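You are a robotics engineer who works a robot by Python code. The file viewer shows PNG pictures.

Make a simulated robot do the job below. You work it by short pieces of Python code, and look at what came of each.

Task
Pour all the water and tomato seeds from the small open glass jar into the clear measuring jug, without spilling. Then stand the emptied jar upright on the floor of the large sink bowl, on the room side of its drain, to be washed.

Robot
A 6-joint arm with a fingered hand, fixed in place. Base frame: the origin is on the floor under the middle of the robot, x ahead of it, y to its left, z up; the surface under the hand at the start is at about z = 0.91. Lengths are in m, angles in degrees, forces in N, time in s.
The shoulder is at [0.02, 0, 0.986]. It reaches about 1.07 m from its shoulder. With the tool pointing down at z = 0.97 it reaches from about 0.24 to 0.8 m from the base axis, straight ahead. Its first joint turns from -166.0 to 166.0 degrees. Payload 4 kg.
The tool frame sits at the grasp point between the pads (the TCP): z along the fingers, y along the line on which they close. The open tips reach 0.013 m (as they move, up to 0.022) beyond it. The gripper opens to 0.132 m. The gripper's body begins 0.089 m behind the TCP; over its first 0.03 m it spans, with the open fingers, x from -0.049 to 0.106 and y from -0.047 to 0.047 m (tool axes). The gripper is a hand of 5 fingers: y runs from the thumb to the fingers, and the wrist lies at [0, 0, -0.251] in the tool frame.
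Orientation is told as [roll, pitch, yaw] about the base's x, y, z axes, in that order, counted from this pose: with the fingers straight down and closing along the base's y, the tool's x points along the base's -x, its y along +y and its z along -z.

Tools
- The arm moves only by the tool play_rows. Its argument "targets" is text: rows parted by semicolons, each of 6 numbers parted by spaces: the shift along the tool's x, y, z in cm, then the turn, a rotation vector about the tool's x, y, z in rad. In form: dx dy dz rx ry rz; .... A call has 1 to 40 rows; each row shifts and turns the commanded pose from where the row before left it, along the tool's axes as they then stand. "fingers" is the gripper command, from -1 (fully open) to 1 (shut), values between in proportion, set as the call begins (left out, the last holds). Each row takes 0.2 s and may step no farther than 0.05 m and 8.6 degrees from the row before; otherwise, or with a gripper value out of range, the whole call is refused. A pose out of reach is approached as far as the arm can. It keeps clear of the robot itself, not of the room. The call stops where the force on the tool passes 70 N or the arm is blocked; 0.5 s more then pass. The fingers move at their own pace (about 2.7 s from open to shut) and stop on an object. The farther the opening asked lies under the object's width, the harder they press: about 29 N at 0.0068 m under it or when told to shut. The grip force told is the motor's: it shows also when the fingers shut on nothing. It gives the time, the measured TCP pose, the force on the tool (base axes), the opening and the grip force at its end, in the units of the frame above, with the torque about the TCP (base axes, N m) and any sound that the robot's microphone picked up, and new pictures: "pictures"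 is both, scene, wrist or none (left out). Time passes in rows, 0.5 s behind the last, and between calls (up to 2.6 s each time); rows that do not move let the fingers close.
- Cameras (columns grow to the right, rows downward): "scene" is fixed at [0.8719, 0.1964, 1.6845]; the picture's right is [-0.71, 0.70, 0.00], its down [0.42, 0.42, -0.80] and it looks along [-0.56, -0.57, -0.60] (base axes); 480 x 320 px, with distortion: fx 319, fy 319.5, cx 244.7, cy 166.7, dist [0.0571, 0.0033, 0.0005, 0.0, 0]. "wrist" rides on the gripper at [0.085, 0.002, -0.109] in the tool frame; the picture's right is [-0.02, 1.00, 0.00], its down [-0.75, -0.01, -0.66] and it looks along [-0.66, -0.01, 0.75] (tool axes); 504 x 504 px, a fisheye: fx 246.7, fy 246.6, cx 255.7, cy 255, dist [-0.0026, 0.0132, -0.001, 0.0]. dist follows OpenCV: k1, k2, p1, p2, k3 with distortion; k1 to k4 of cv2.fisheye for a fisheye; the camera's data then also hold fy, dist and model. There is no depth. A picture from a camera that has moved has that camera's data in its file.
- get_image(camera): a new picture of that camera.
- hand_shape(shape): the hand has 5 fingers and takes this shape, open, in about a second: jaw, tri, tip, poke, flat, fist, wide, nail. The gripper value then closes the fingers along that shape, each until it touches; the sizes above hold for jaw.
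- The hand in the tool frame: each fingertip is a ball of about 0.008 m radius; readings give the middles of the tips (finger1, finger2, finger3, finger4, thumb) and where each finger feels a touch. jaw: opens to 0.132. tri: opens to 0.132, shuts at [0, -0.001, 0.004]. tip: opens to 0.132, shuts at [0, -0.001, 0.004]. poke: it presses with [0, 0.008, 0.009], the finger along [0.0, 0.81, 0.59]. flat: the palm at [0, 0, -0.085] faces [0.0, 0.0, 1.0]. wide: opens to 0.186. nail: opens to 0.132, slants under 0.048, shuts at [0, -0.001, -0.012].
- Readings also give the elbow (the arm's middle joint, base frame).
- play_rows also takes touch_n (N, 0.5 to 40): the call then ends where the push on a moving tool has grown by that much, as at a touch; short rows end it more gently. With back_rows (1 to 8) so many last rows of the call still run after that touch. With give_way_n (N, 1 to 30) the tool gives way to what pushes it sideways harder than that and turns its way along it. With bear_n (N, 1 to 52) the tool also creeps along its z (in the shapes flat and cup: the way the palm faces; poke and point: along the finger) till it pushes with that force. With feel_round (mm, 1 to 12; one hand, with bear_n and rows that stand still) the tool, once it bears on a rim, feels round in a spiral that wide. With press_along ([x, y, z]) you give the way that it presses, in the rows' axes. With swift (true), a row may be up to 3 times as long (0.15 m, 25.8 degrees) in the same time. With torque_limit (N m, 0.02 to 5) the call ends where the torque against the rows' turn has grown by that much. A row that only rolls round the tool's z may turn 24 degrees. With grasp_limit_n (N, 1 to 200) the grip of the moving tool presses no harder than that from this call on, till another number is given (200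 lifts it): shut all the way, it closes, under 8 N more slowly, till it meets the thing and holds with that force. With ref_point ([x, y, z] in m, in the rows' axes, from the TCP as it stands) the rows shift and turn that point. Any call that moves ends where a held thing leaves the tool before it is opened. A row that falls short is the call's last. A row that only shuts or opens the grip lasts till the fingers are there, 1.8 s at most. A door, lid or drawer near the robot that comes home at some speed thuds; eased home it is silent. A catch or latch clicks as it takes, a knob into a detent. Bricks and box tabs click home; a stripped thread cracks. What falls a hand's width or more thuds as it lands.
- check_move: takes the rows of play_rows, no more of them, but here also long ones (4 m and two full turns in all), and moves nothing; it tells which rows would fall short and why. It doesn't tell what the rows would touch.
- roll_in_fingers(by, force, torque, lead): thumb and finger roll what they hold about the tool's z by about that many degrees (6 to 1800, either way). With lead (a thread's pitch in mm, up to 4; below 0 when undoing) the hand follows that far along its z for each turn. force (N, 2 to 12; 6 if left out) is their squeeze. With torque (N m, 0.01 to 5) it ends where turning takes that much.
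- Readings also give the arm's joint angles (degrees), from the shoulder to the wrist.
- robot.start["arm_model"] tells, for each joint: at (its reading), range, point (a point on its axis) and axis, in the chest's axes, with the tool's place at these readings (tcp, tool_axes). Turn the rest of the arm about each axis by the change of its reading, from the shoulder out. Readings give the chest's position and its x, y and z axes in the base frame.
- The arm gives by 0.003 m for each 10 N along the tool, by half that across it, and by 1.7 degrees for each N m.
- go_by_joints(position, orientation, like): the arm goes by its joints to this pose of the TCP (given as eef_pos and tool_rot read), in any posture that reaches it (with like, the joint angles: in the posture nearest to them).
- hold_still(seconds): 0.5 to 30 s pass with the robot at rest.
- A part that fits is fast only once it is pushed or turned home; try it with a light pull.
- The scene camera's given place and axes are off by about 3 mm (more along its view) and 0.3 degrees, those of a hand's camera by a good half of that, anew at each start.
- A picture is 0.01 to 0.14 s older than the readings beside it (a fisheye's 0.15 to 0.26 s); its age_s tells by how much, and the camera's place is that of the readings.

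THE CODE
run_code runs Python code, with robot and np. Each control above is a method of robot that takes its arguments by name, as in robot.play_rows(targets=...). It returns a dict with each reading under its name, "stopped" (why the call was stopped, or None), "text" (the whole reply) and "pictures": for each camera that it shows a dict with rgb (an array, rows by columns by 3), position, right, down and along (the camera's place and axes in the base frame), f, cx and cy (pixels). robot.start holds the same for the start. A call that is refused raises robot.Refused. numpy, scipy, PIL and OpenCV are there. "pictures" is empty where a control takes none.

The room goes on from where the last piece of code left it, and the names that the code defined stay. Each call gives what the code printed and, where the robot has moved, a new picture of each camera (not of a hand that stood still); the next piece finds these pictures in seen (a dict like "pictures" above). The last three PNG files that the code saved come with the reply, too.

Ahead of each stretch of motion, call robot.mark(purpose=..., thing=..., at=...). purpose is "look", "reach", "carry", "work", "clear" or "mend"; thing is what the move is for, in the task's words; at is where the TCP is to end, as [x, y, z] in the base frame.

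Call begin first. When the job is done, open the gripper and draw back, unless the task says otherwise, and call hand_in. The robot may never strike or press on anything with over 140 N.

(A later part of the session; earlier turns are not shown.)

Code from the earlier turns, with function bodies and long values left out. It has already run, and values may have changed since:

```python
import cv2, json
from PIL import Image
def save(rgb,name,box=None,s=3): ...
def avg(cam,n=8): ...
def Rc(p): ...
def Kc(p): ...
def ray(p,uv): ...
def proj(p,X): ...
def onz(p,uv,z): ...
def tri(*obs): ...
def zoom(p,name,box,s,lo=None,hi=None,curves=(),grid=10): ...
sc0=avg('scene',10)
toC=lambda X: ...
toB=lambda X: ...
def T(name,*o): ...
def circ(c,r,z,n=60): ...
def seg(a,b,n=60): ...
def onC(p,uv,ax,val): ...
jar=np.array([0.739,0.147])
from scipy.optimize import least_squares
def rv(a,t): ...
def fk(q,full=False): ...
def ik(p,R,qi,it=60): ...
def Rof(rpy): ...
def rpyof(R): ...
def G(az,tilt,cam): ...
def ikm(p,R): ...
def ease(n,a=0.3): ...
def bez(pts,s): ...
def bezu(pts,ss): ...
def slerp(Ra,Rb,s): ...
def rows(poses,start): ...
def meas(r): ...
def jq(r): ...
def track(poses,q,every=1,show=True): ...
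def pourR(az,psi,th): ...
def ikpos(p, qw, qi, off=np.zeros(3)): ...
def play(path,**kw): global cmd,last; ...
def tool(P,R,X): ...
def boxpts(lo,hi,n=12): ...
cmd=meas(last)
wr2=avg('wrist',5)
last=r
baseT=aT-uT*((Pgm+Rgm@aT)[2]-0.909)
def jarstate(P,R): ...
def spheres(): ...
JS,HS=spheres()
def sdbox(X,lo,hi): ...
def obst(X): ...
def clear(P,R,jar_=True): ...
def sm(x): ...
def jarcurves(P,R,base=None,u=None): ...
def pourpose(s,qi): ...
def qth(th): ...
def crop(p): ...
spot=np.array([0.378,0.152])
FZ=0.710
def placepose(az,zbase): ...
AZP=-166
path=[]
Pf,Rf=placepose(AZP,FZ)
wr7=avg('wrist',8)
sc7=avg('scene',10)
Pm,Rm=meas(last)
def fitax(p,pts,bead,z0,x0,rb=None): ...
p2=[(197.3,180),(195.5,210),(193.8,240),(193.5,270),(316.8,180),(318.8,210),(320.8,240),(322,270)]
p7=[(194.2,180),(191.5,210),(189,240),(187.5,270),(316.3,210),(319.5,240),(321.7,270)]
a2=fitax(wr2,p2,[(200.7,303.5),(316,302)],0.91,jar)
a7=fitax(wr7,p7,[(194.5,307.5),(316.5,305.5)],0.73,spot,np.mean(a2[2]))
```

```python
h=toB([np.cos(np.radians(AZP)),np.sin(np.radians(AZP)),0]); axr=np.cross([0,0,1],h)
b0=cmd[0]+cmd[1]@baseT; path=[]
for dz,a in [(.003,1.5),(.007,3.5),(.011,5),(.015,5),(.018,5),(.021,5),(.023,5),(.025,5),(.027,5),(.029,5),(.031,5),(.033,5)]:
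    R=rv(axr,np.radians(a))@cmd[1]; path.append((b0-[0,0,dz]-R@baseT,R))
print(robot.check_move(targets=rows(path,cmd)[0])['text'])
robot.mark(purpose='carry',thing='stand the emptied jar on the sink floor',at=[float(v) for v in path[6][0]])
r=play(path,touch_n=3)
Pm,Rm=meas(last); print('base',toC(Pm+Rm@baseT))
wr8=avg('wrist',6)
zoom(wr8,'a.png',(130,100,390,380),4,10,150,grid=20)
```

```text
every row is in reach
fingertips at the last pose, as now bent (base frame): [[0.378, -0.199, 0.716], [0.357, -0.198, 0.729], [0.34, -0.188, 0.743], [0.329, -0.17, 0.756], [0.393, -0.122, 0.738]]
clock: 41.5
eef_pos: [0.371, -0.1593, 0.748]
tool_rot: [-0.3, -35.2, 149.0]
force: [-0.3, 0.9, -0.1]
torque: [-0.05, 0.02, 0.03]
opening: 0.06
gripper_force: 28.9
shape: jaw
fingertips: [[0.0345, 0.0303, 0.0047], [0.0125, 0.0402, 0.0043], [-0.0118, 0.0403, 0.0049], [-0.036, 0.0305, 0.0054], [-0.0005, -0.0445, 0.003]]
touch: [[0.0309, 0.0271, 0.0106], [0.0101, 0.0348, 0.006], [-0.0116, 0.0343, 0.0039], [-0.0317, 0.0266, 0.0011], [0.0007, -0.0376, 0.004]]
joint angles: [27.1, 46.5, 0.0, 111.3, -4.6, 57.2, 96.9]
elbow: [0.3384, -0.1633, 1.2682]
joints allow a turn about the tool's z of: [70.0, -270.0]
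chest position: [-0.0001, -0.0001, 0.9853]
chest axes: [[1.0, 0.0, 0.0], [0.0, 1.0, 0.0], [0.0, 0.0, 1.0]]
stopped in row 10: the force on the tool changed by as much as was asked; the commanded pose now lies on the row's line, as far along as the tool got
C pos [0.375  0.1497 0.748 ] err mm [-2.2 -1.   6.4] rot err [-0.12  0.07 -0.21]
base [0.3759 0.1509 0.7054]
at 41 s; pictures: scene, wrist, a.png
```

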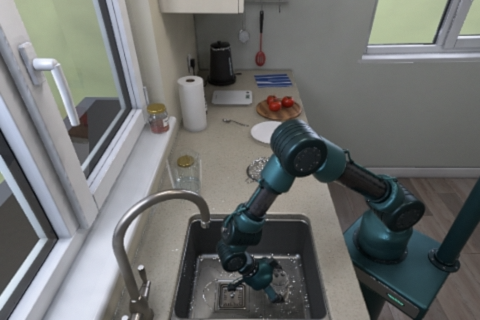

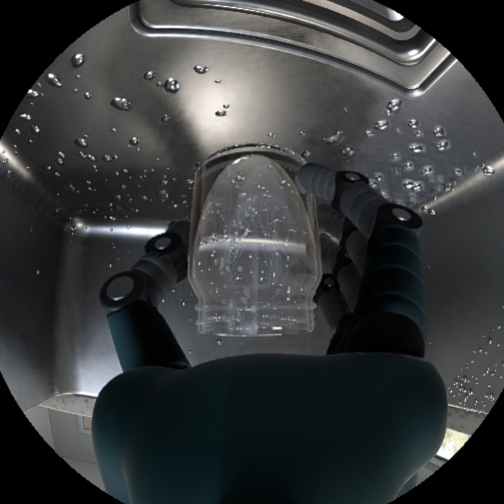

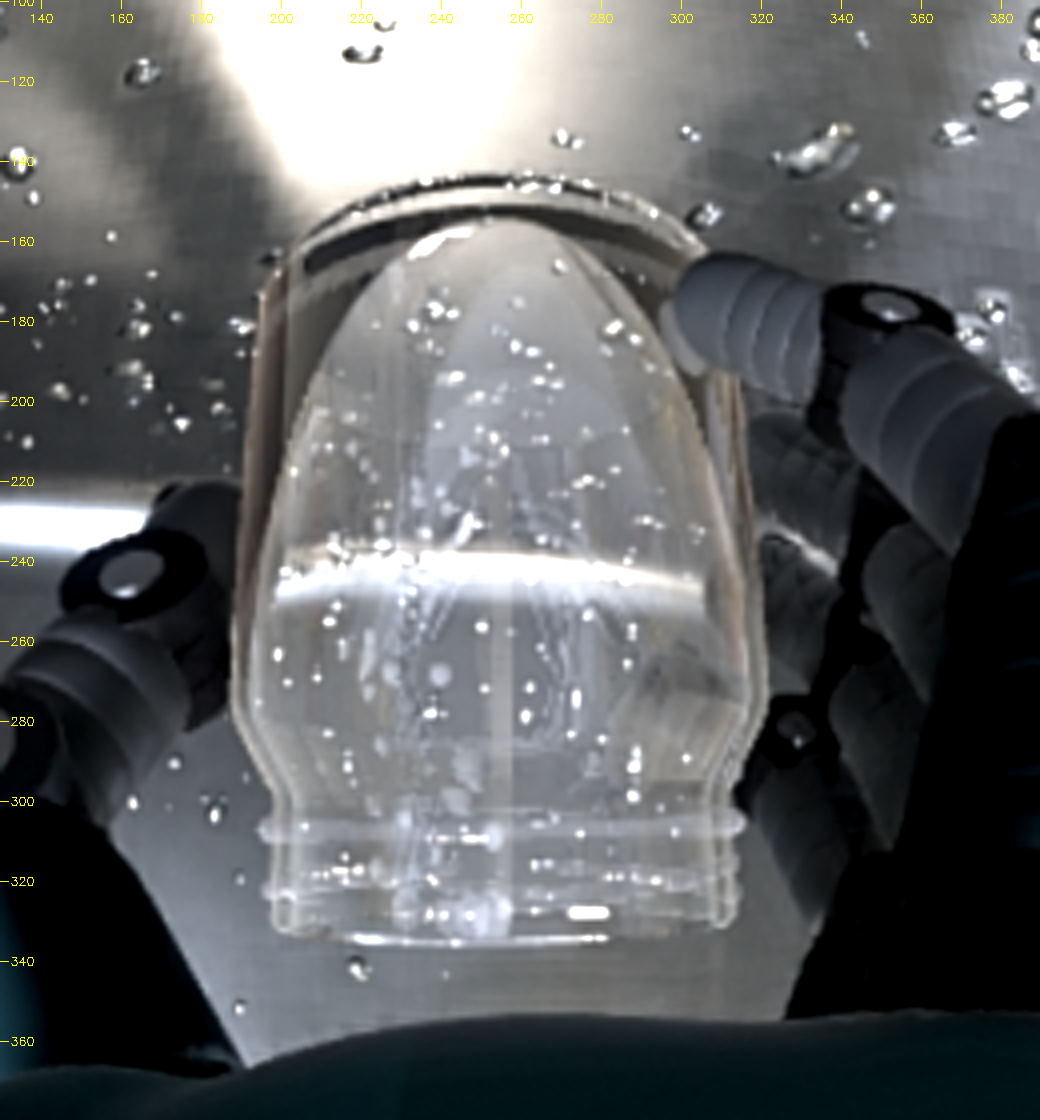

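```python
robot.mark(purpose='clear',thing='emptied jar',at=[float(v) for v in cmd[0]])
r=play([cmd]*7,fingers=-0.8)
wr9=avg('wrist',4)
zoom(wr9,'a.png',(100,100,420,380),3.5,10,150,grid=20)
q1=ik(*cmd,jq(last))[0]; z=cmd[1][:,2]
Pend=toB([0.43,0.125,1.04]); ss=ease(16,0.35)
pts_=bezu([cmd[0],cmd[0]-0.13*z,toB([0.445,0.15,0.92]),Pend],ss)
qwe=np.array([-4,66,93.]); path=[];q=q1.copy()
for P,s in zip(pts_,ss):
    q=ikpos(P,q1[3:]+(qwe-q1[3:])*sm(s/0.7),q); path.append(fk(q)); _,_,pts,_=fk(q,True)
    X=toC(P+HS[:,:3]@path[-1][1].T); dj=np.hypot(np.maximum(np.hypot(X[:,0]-.376,X[:,1]-.151)-.036,0),np.maximum(X[:,2]-.80,0))
    print(toC(P).round(3),q.round(0),toC(path[-1][1][:,2]).round(2),toC(pts[3]).round(2),toC(pts[4]).round(2),clear(*path[-1],jar_=False))
txt,mx=rows(path,cmd); print(mx,robot.check_move(targets=txt)['text'])
```

```text
clock: 44.6
eef_pos: [0.3709, -0.1592, 0.7479]
tool_rot: [-0.4, -35.0, 149.1]
force: [-0.3, -0.6, 0.3]
mean force: [0.09, -0.05, 0.09]
torque: [-0.04, -0.02, 0.01]
opening: 0.1195
gripper_force: 0.1
shape: jaw
fingertips: [[0.0345, 0.0672, 0.0062], [0.0116, 0.0685, 0.0043], [-0.0113, 0.0672, 0.0048], [-0.0354, 0.0679, 0.0053], [0.0004, -0.0689, 0.0034]]
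joint angles: [27.1, 46.5, 0.0, 111.3, -4.7, 57.2, 96.9]
elbow: [0.3384, -0.1633, 1.2682]
joints allow a turn about the tool's z of: [70.0, -270.0]
chest position: [-0.0001, -0.0001, 0.9853]
chest axes: [[1.0, 0.0, 0.0], [0.0, 1.0, 0.0], [0.0, 0.0, 1.0]]
C pos [0.3748 0.1497 0.7479] err mm [-0.1 -0.  -0.1] rot err [-0.03 -0.21  0.04]
[0.376 0.15  0.75 ] [ 27.  46. 111.  -5.  57.  97.] [-0.56 -0.13 -0.82] [0.49 0.17 1.03] [0.52 0.18 0.96] {}
[0.381 0.151 0.757] [ 27.  45. 111.  -5.  57.  97.] [-0.54 -0.13 -0.83] [0.49 0.17 1.04] [0.52 0.18 0.97] {}
[0.389 0.153 0.77 ] [ 27.  44. 111.  -5.  58.  97.] [-0.52 -0.12 -0.85] [0.49 0.17 1.06] [0.52 0.18 0.98] {}
[0.4   0.155 0.788] [ 27.  41. 110.  -5.  58.  97.] [-0.49 -0.11 -0.87] [0.49 0.16 1.08] [0.52 0.18 1.01] {}
[0.412 0.156 0.811] [ 28.  39. 109.  -5.  59.  96.] [-0.46 -0.1  -0.88] [0.49 0.16 1.1 ] [0.53 0.18 1.03] {}
[0.422 0.157 0.836] [ 28.  36. 108.  -4.  61.  95.] [-0.42 -0.09 -0.9 ] [0.48 0.16 1.13] [0.53 0.18 1.06] {}
[0.43  0.156 0.862] [ 28.  33. 108.  -4.  63.  95.] [-0.39 -0.08 -0.92] [0.48 0.16 1.16] [0.53 0.18 1.09] {}
[0.435 0.153 0.888] [ 29.  30. 107.  -4.  64.  94.] [-0.36 -0.07 -0.93] [0.47 0.15 1.18] [0.53 0.17 1.12] {}
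[0.438 0.15  0.915] [ 29.  27. 107.  -4.  65.  93.] [-0.33 -0.06 -0.94] [0.46 0.14 1.21] [0.52 0.17 1.15] {}
[0.439 0.145 0.942] [ 30.  24. 107.  -4.  66.  93.] [-0.29 -0.05 -0.96] [0.45 0.13 1.24] [0.51 0.16 1.18] {}
[0.437 0.14  0.969] [ 30.  20. 108.  -4.  66.  93.] [-0.24 -0.03 -0.97] [0.43 0.13 1.26] [0.5  0.15 1.21] {}
[0.435 0.135 0.994] [ 31.  16. 108.  -4.  66.  93.] [-0.19 -0.02 -0.98] [0.42 0.12 1.29] [0.48 0.14 1.24] {}
[0.433 0.13  1.015] [ 31.  13. 108.  -4.  66.  93.] [-0.14 -0.01 -0.99] [0.4  0.11 1.31] [0.47 0.13 1.26] {}
[0.431 0.127 1.03 ] [ 32.  11. 109.  -4.  66.  93.] [-0.11  0.   -0.99] [0.39 0.1  1.32] [0.46 0.13 1.28] {}
[0.43  0.125 1.038] [ 32.  10. 109.  -4.  66.  93.] [-0.09  0.01 -1.  ] [0.38 0.1  1.33] [0.45 0.12 1.29] {}
[0.43  0.125 1.04 ] [ 32.  10. 109.  -4.  66.  93.] [-0.09  0.01 -1.  ] [0.38 0.1  1.33] [0.45 0.12 1.29] {}
[np.float64(2.7240619167292235), np.float64(3.2055221909975633)] every row is in reach
fingertips at the last pose, as now bent (base frame): [[0.388, -0.291, 1.03], [0.367, -0.28, 1.033], [0.347, -0.267, 1.034], [0.327, -0.256, 1.035], [0.428, -0.157, 1.039]]
at 45 s; pictures: scene, wrist, a.png
```

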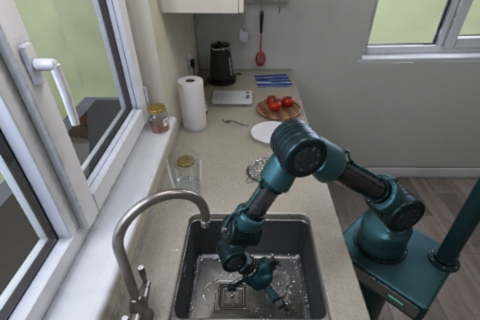

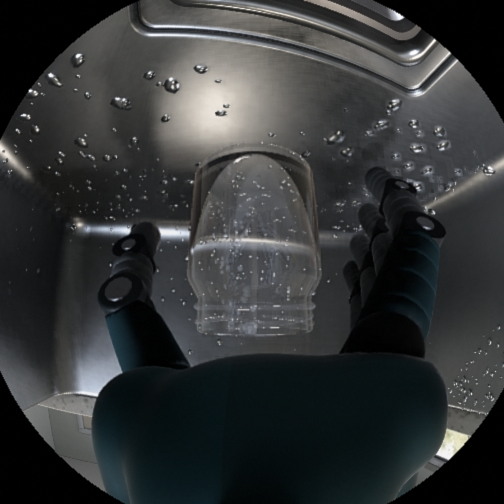

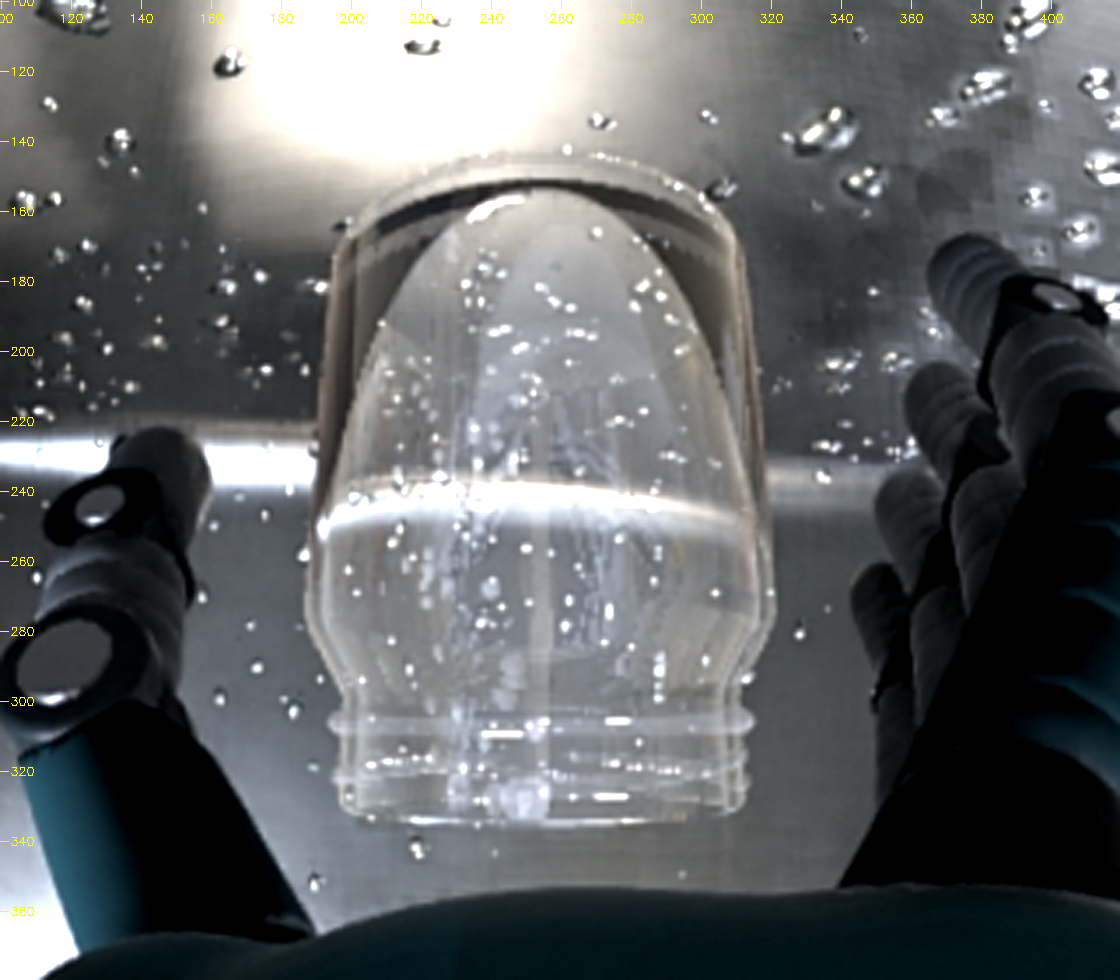

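```python
robot.mark(purpose='clear',thing='emptied jar',at=[float(v) for v in Pend])
r=play(path)
wr10=avg('wrist',8); sc10=avg('scene',16)
cjf=[circ([.376,.151],0.035,0.706),circ([.376,.151],0.031,0.798)]
zoom(wr10,'a.png',(0,0,504,504),2.2,0,220,curves=cjf,grid=50)
zoom(sc10,'b.png',(120,130,350,320),5.5,grid=20)
D=sc10['rgb']-sc0['rgb']; box=(120,150,220,270)
a=D[box[1]:box[3],box[0]:box[2]]; b=(a[...,2]-a[...,0])
im=np.hstack([(128+a*5).clip(0,255),np.repeat((128+b*10).clip(0,255)[...,None],3,2)])
Image.fromarray(cv2.resize(im,None,fx=6,fy=6,interpolation=cv2.INTER_CUBIC).clip(0,255).astype(np.uint8)).save('c.png')
```

```text
clock: 48.2
eef_pos: [0.3931, -0.2147, 1.0427]
tool_rot: [-1.5, -4.7, 149.1]
force: [0.3, -0.8, 0.0]
torque: [0.0, -0.01, 0.01]
opening: 0.1195
gripper_force: 0.0
shape: jaw
fingertips: [[0.0345, 0.0672, 0.0062], [0.0116, 0.0685, 0.0043], [-0.0113, 0.0672, 0.0048], [-0.0354, 0.0679, 0.0053], [0.0004, -0.0689, 0.0034]]
joint angles: [31.5, 9.9, 0.0, 108.7, -3.5, 66.1, 92.8]
elbow: [0.1208, -0.0617, 1.4266]
joints allow a turn about the tool's z of: [80.0, -260.0]
chest position: [-0.0001, -0.0001, 0.9853]
chest axes: [[1.0, 0.0, 0.0], [0.0, 1.0, 0.0], [0.0, 0.0, 1.0]]
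C pos [0.4298 0.1261 1.0427] err mm [-0.2  1.1  2.7] rot err [-0.15  0.1   0.26]
at 48 s; pictures: scene, wrist, a.png, b.png, c.png
```

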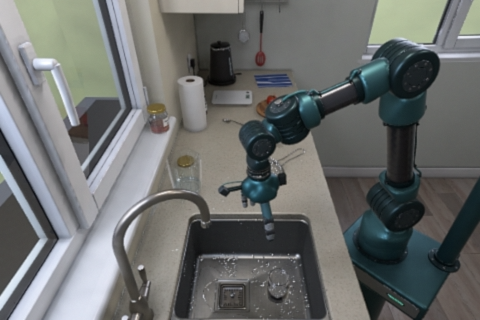

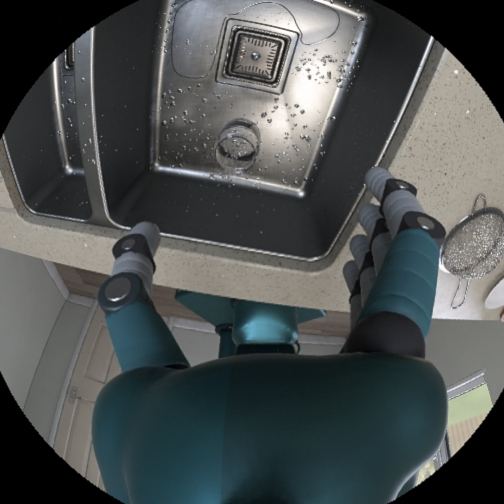

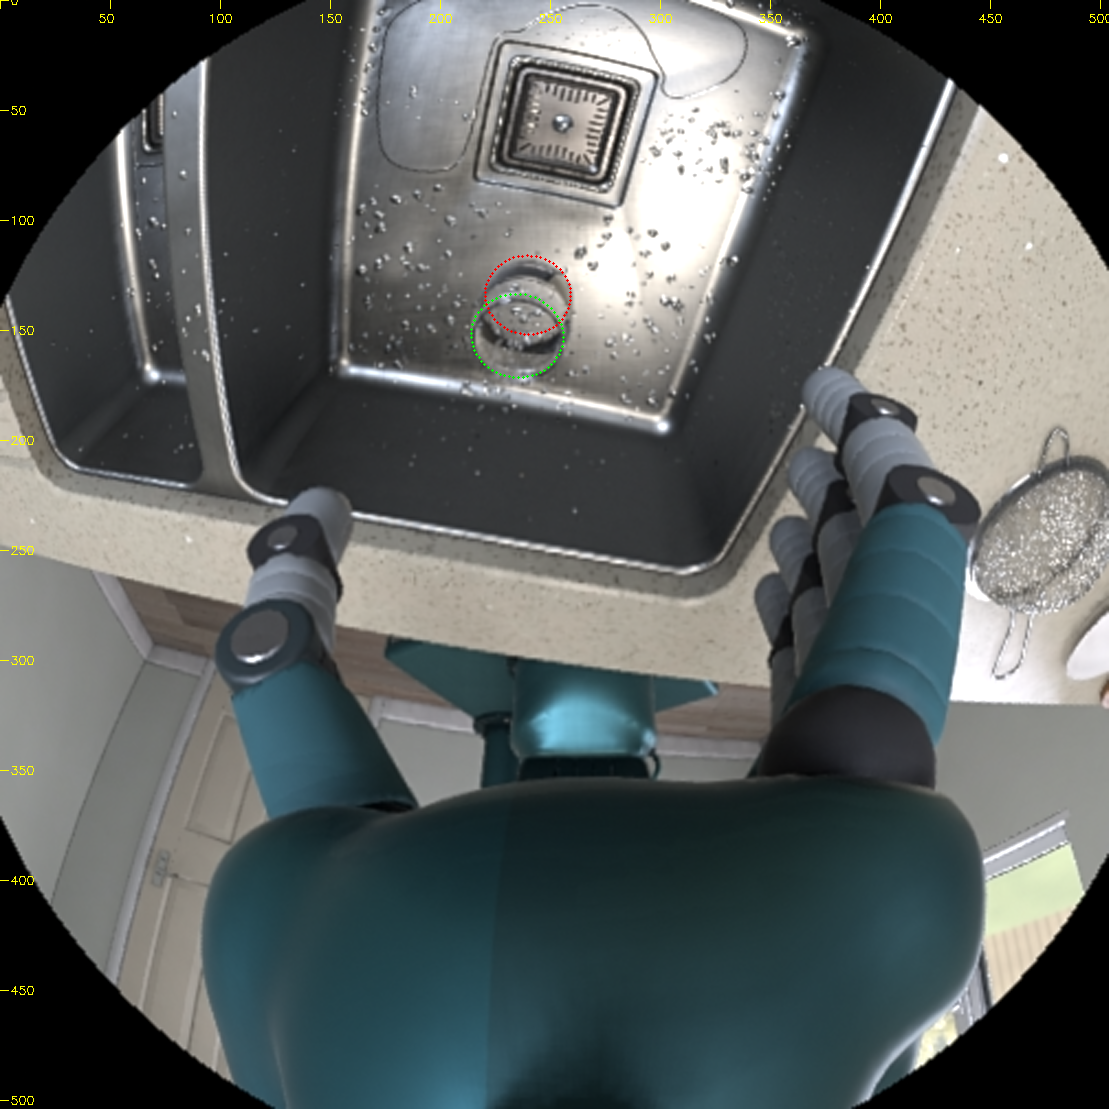

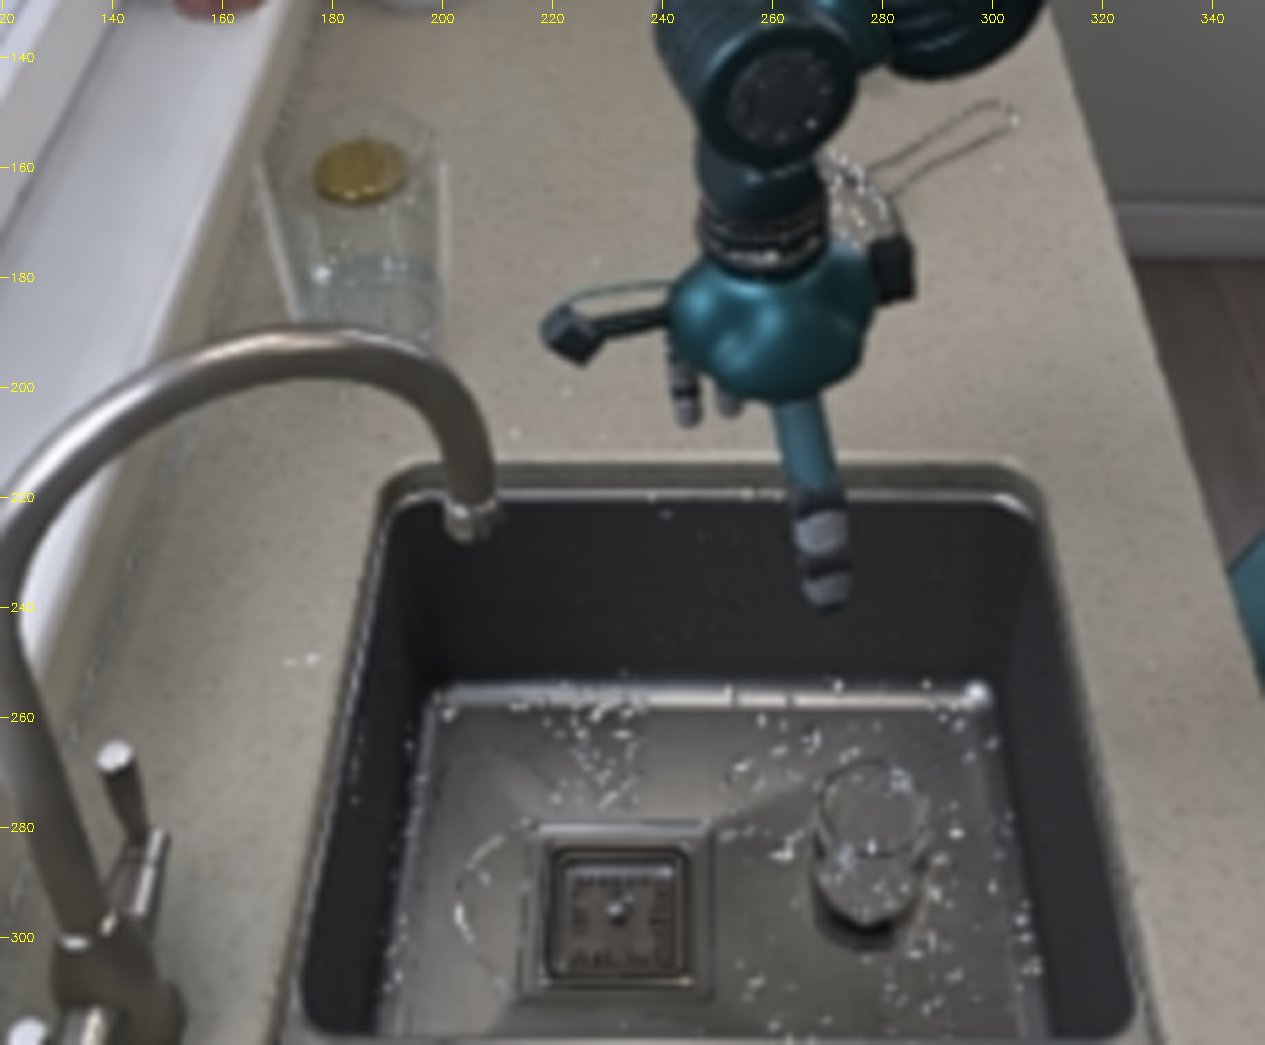

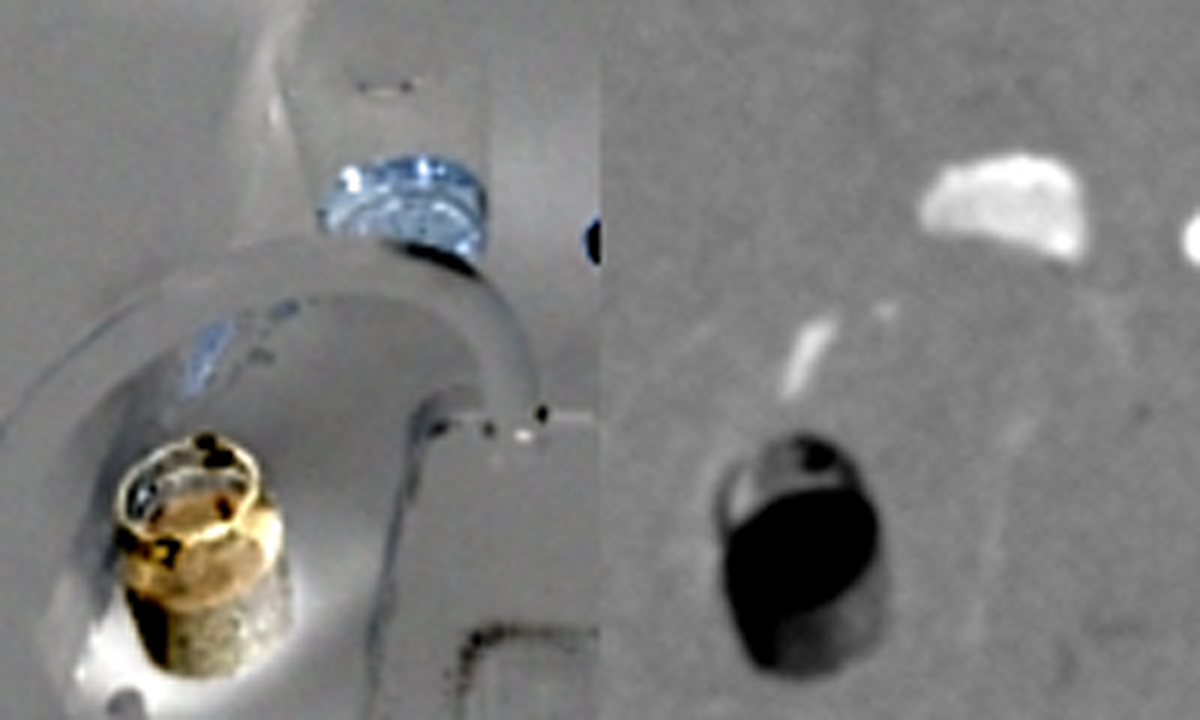

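Request:
hand_in()

```text
Handed in.
```

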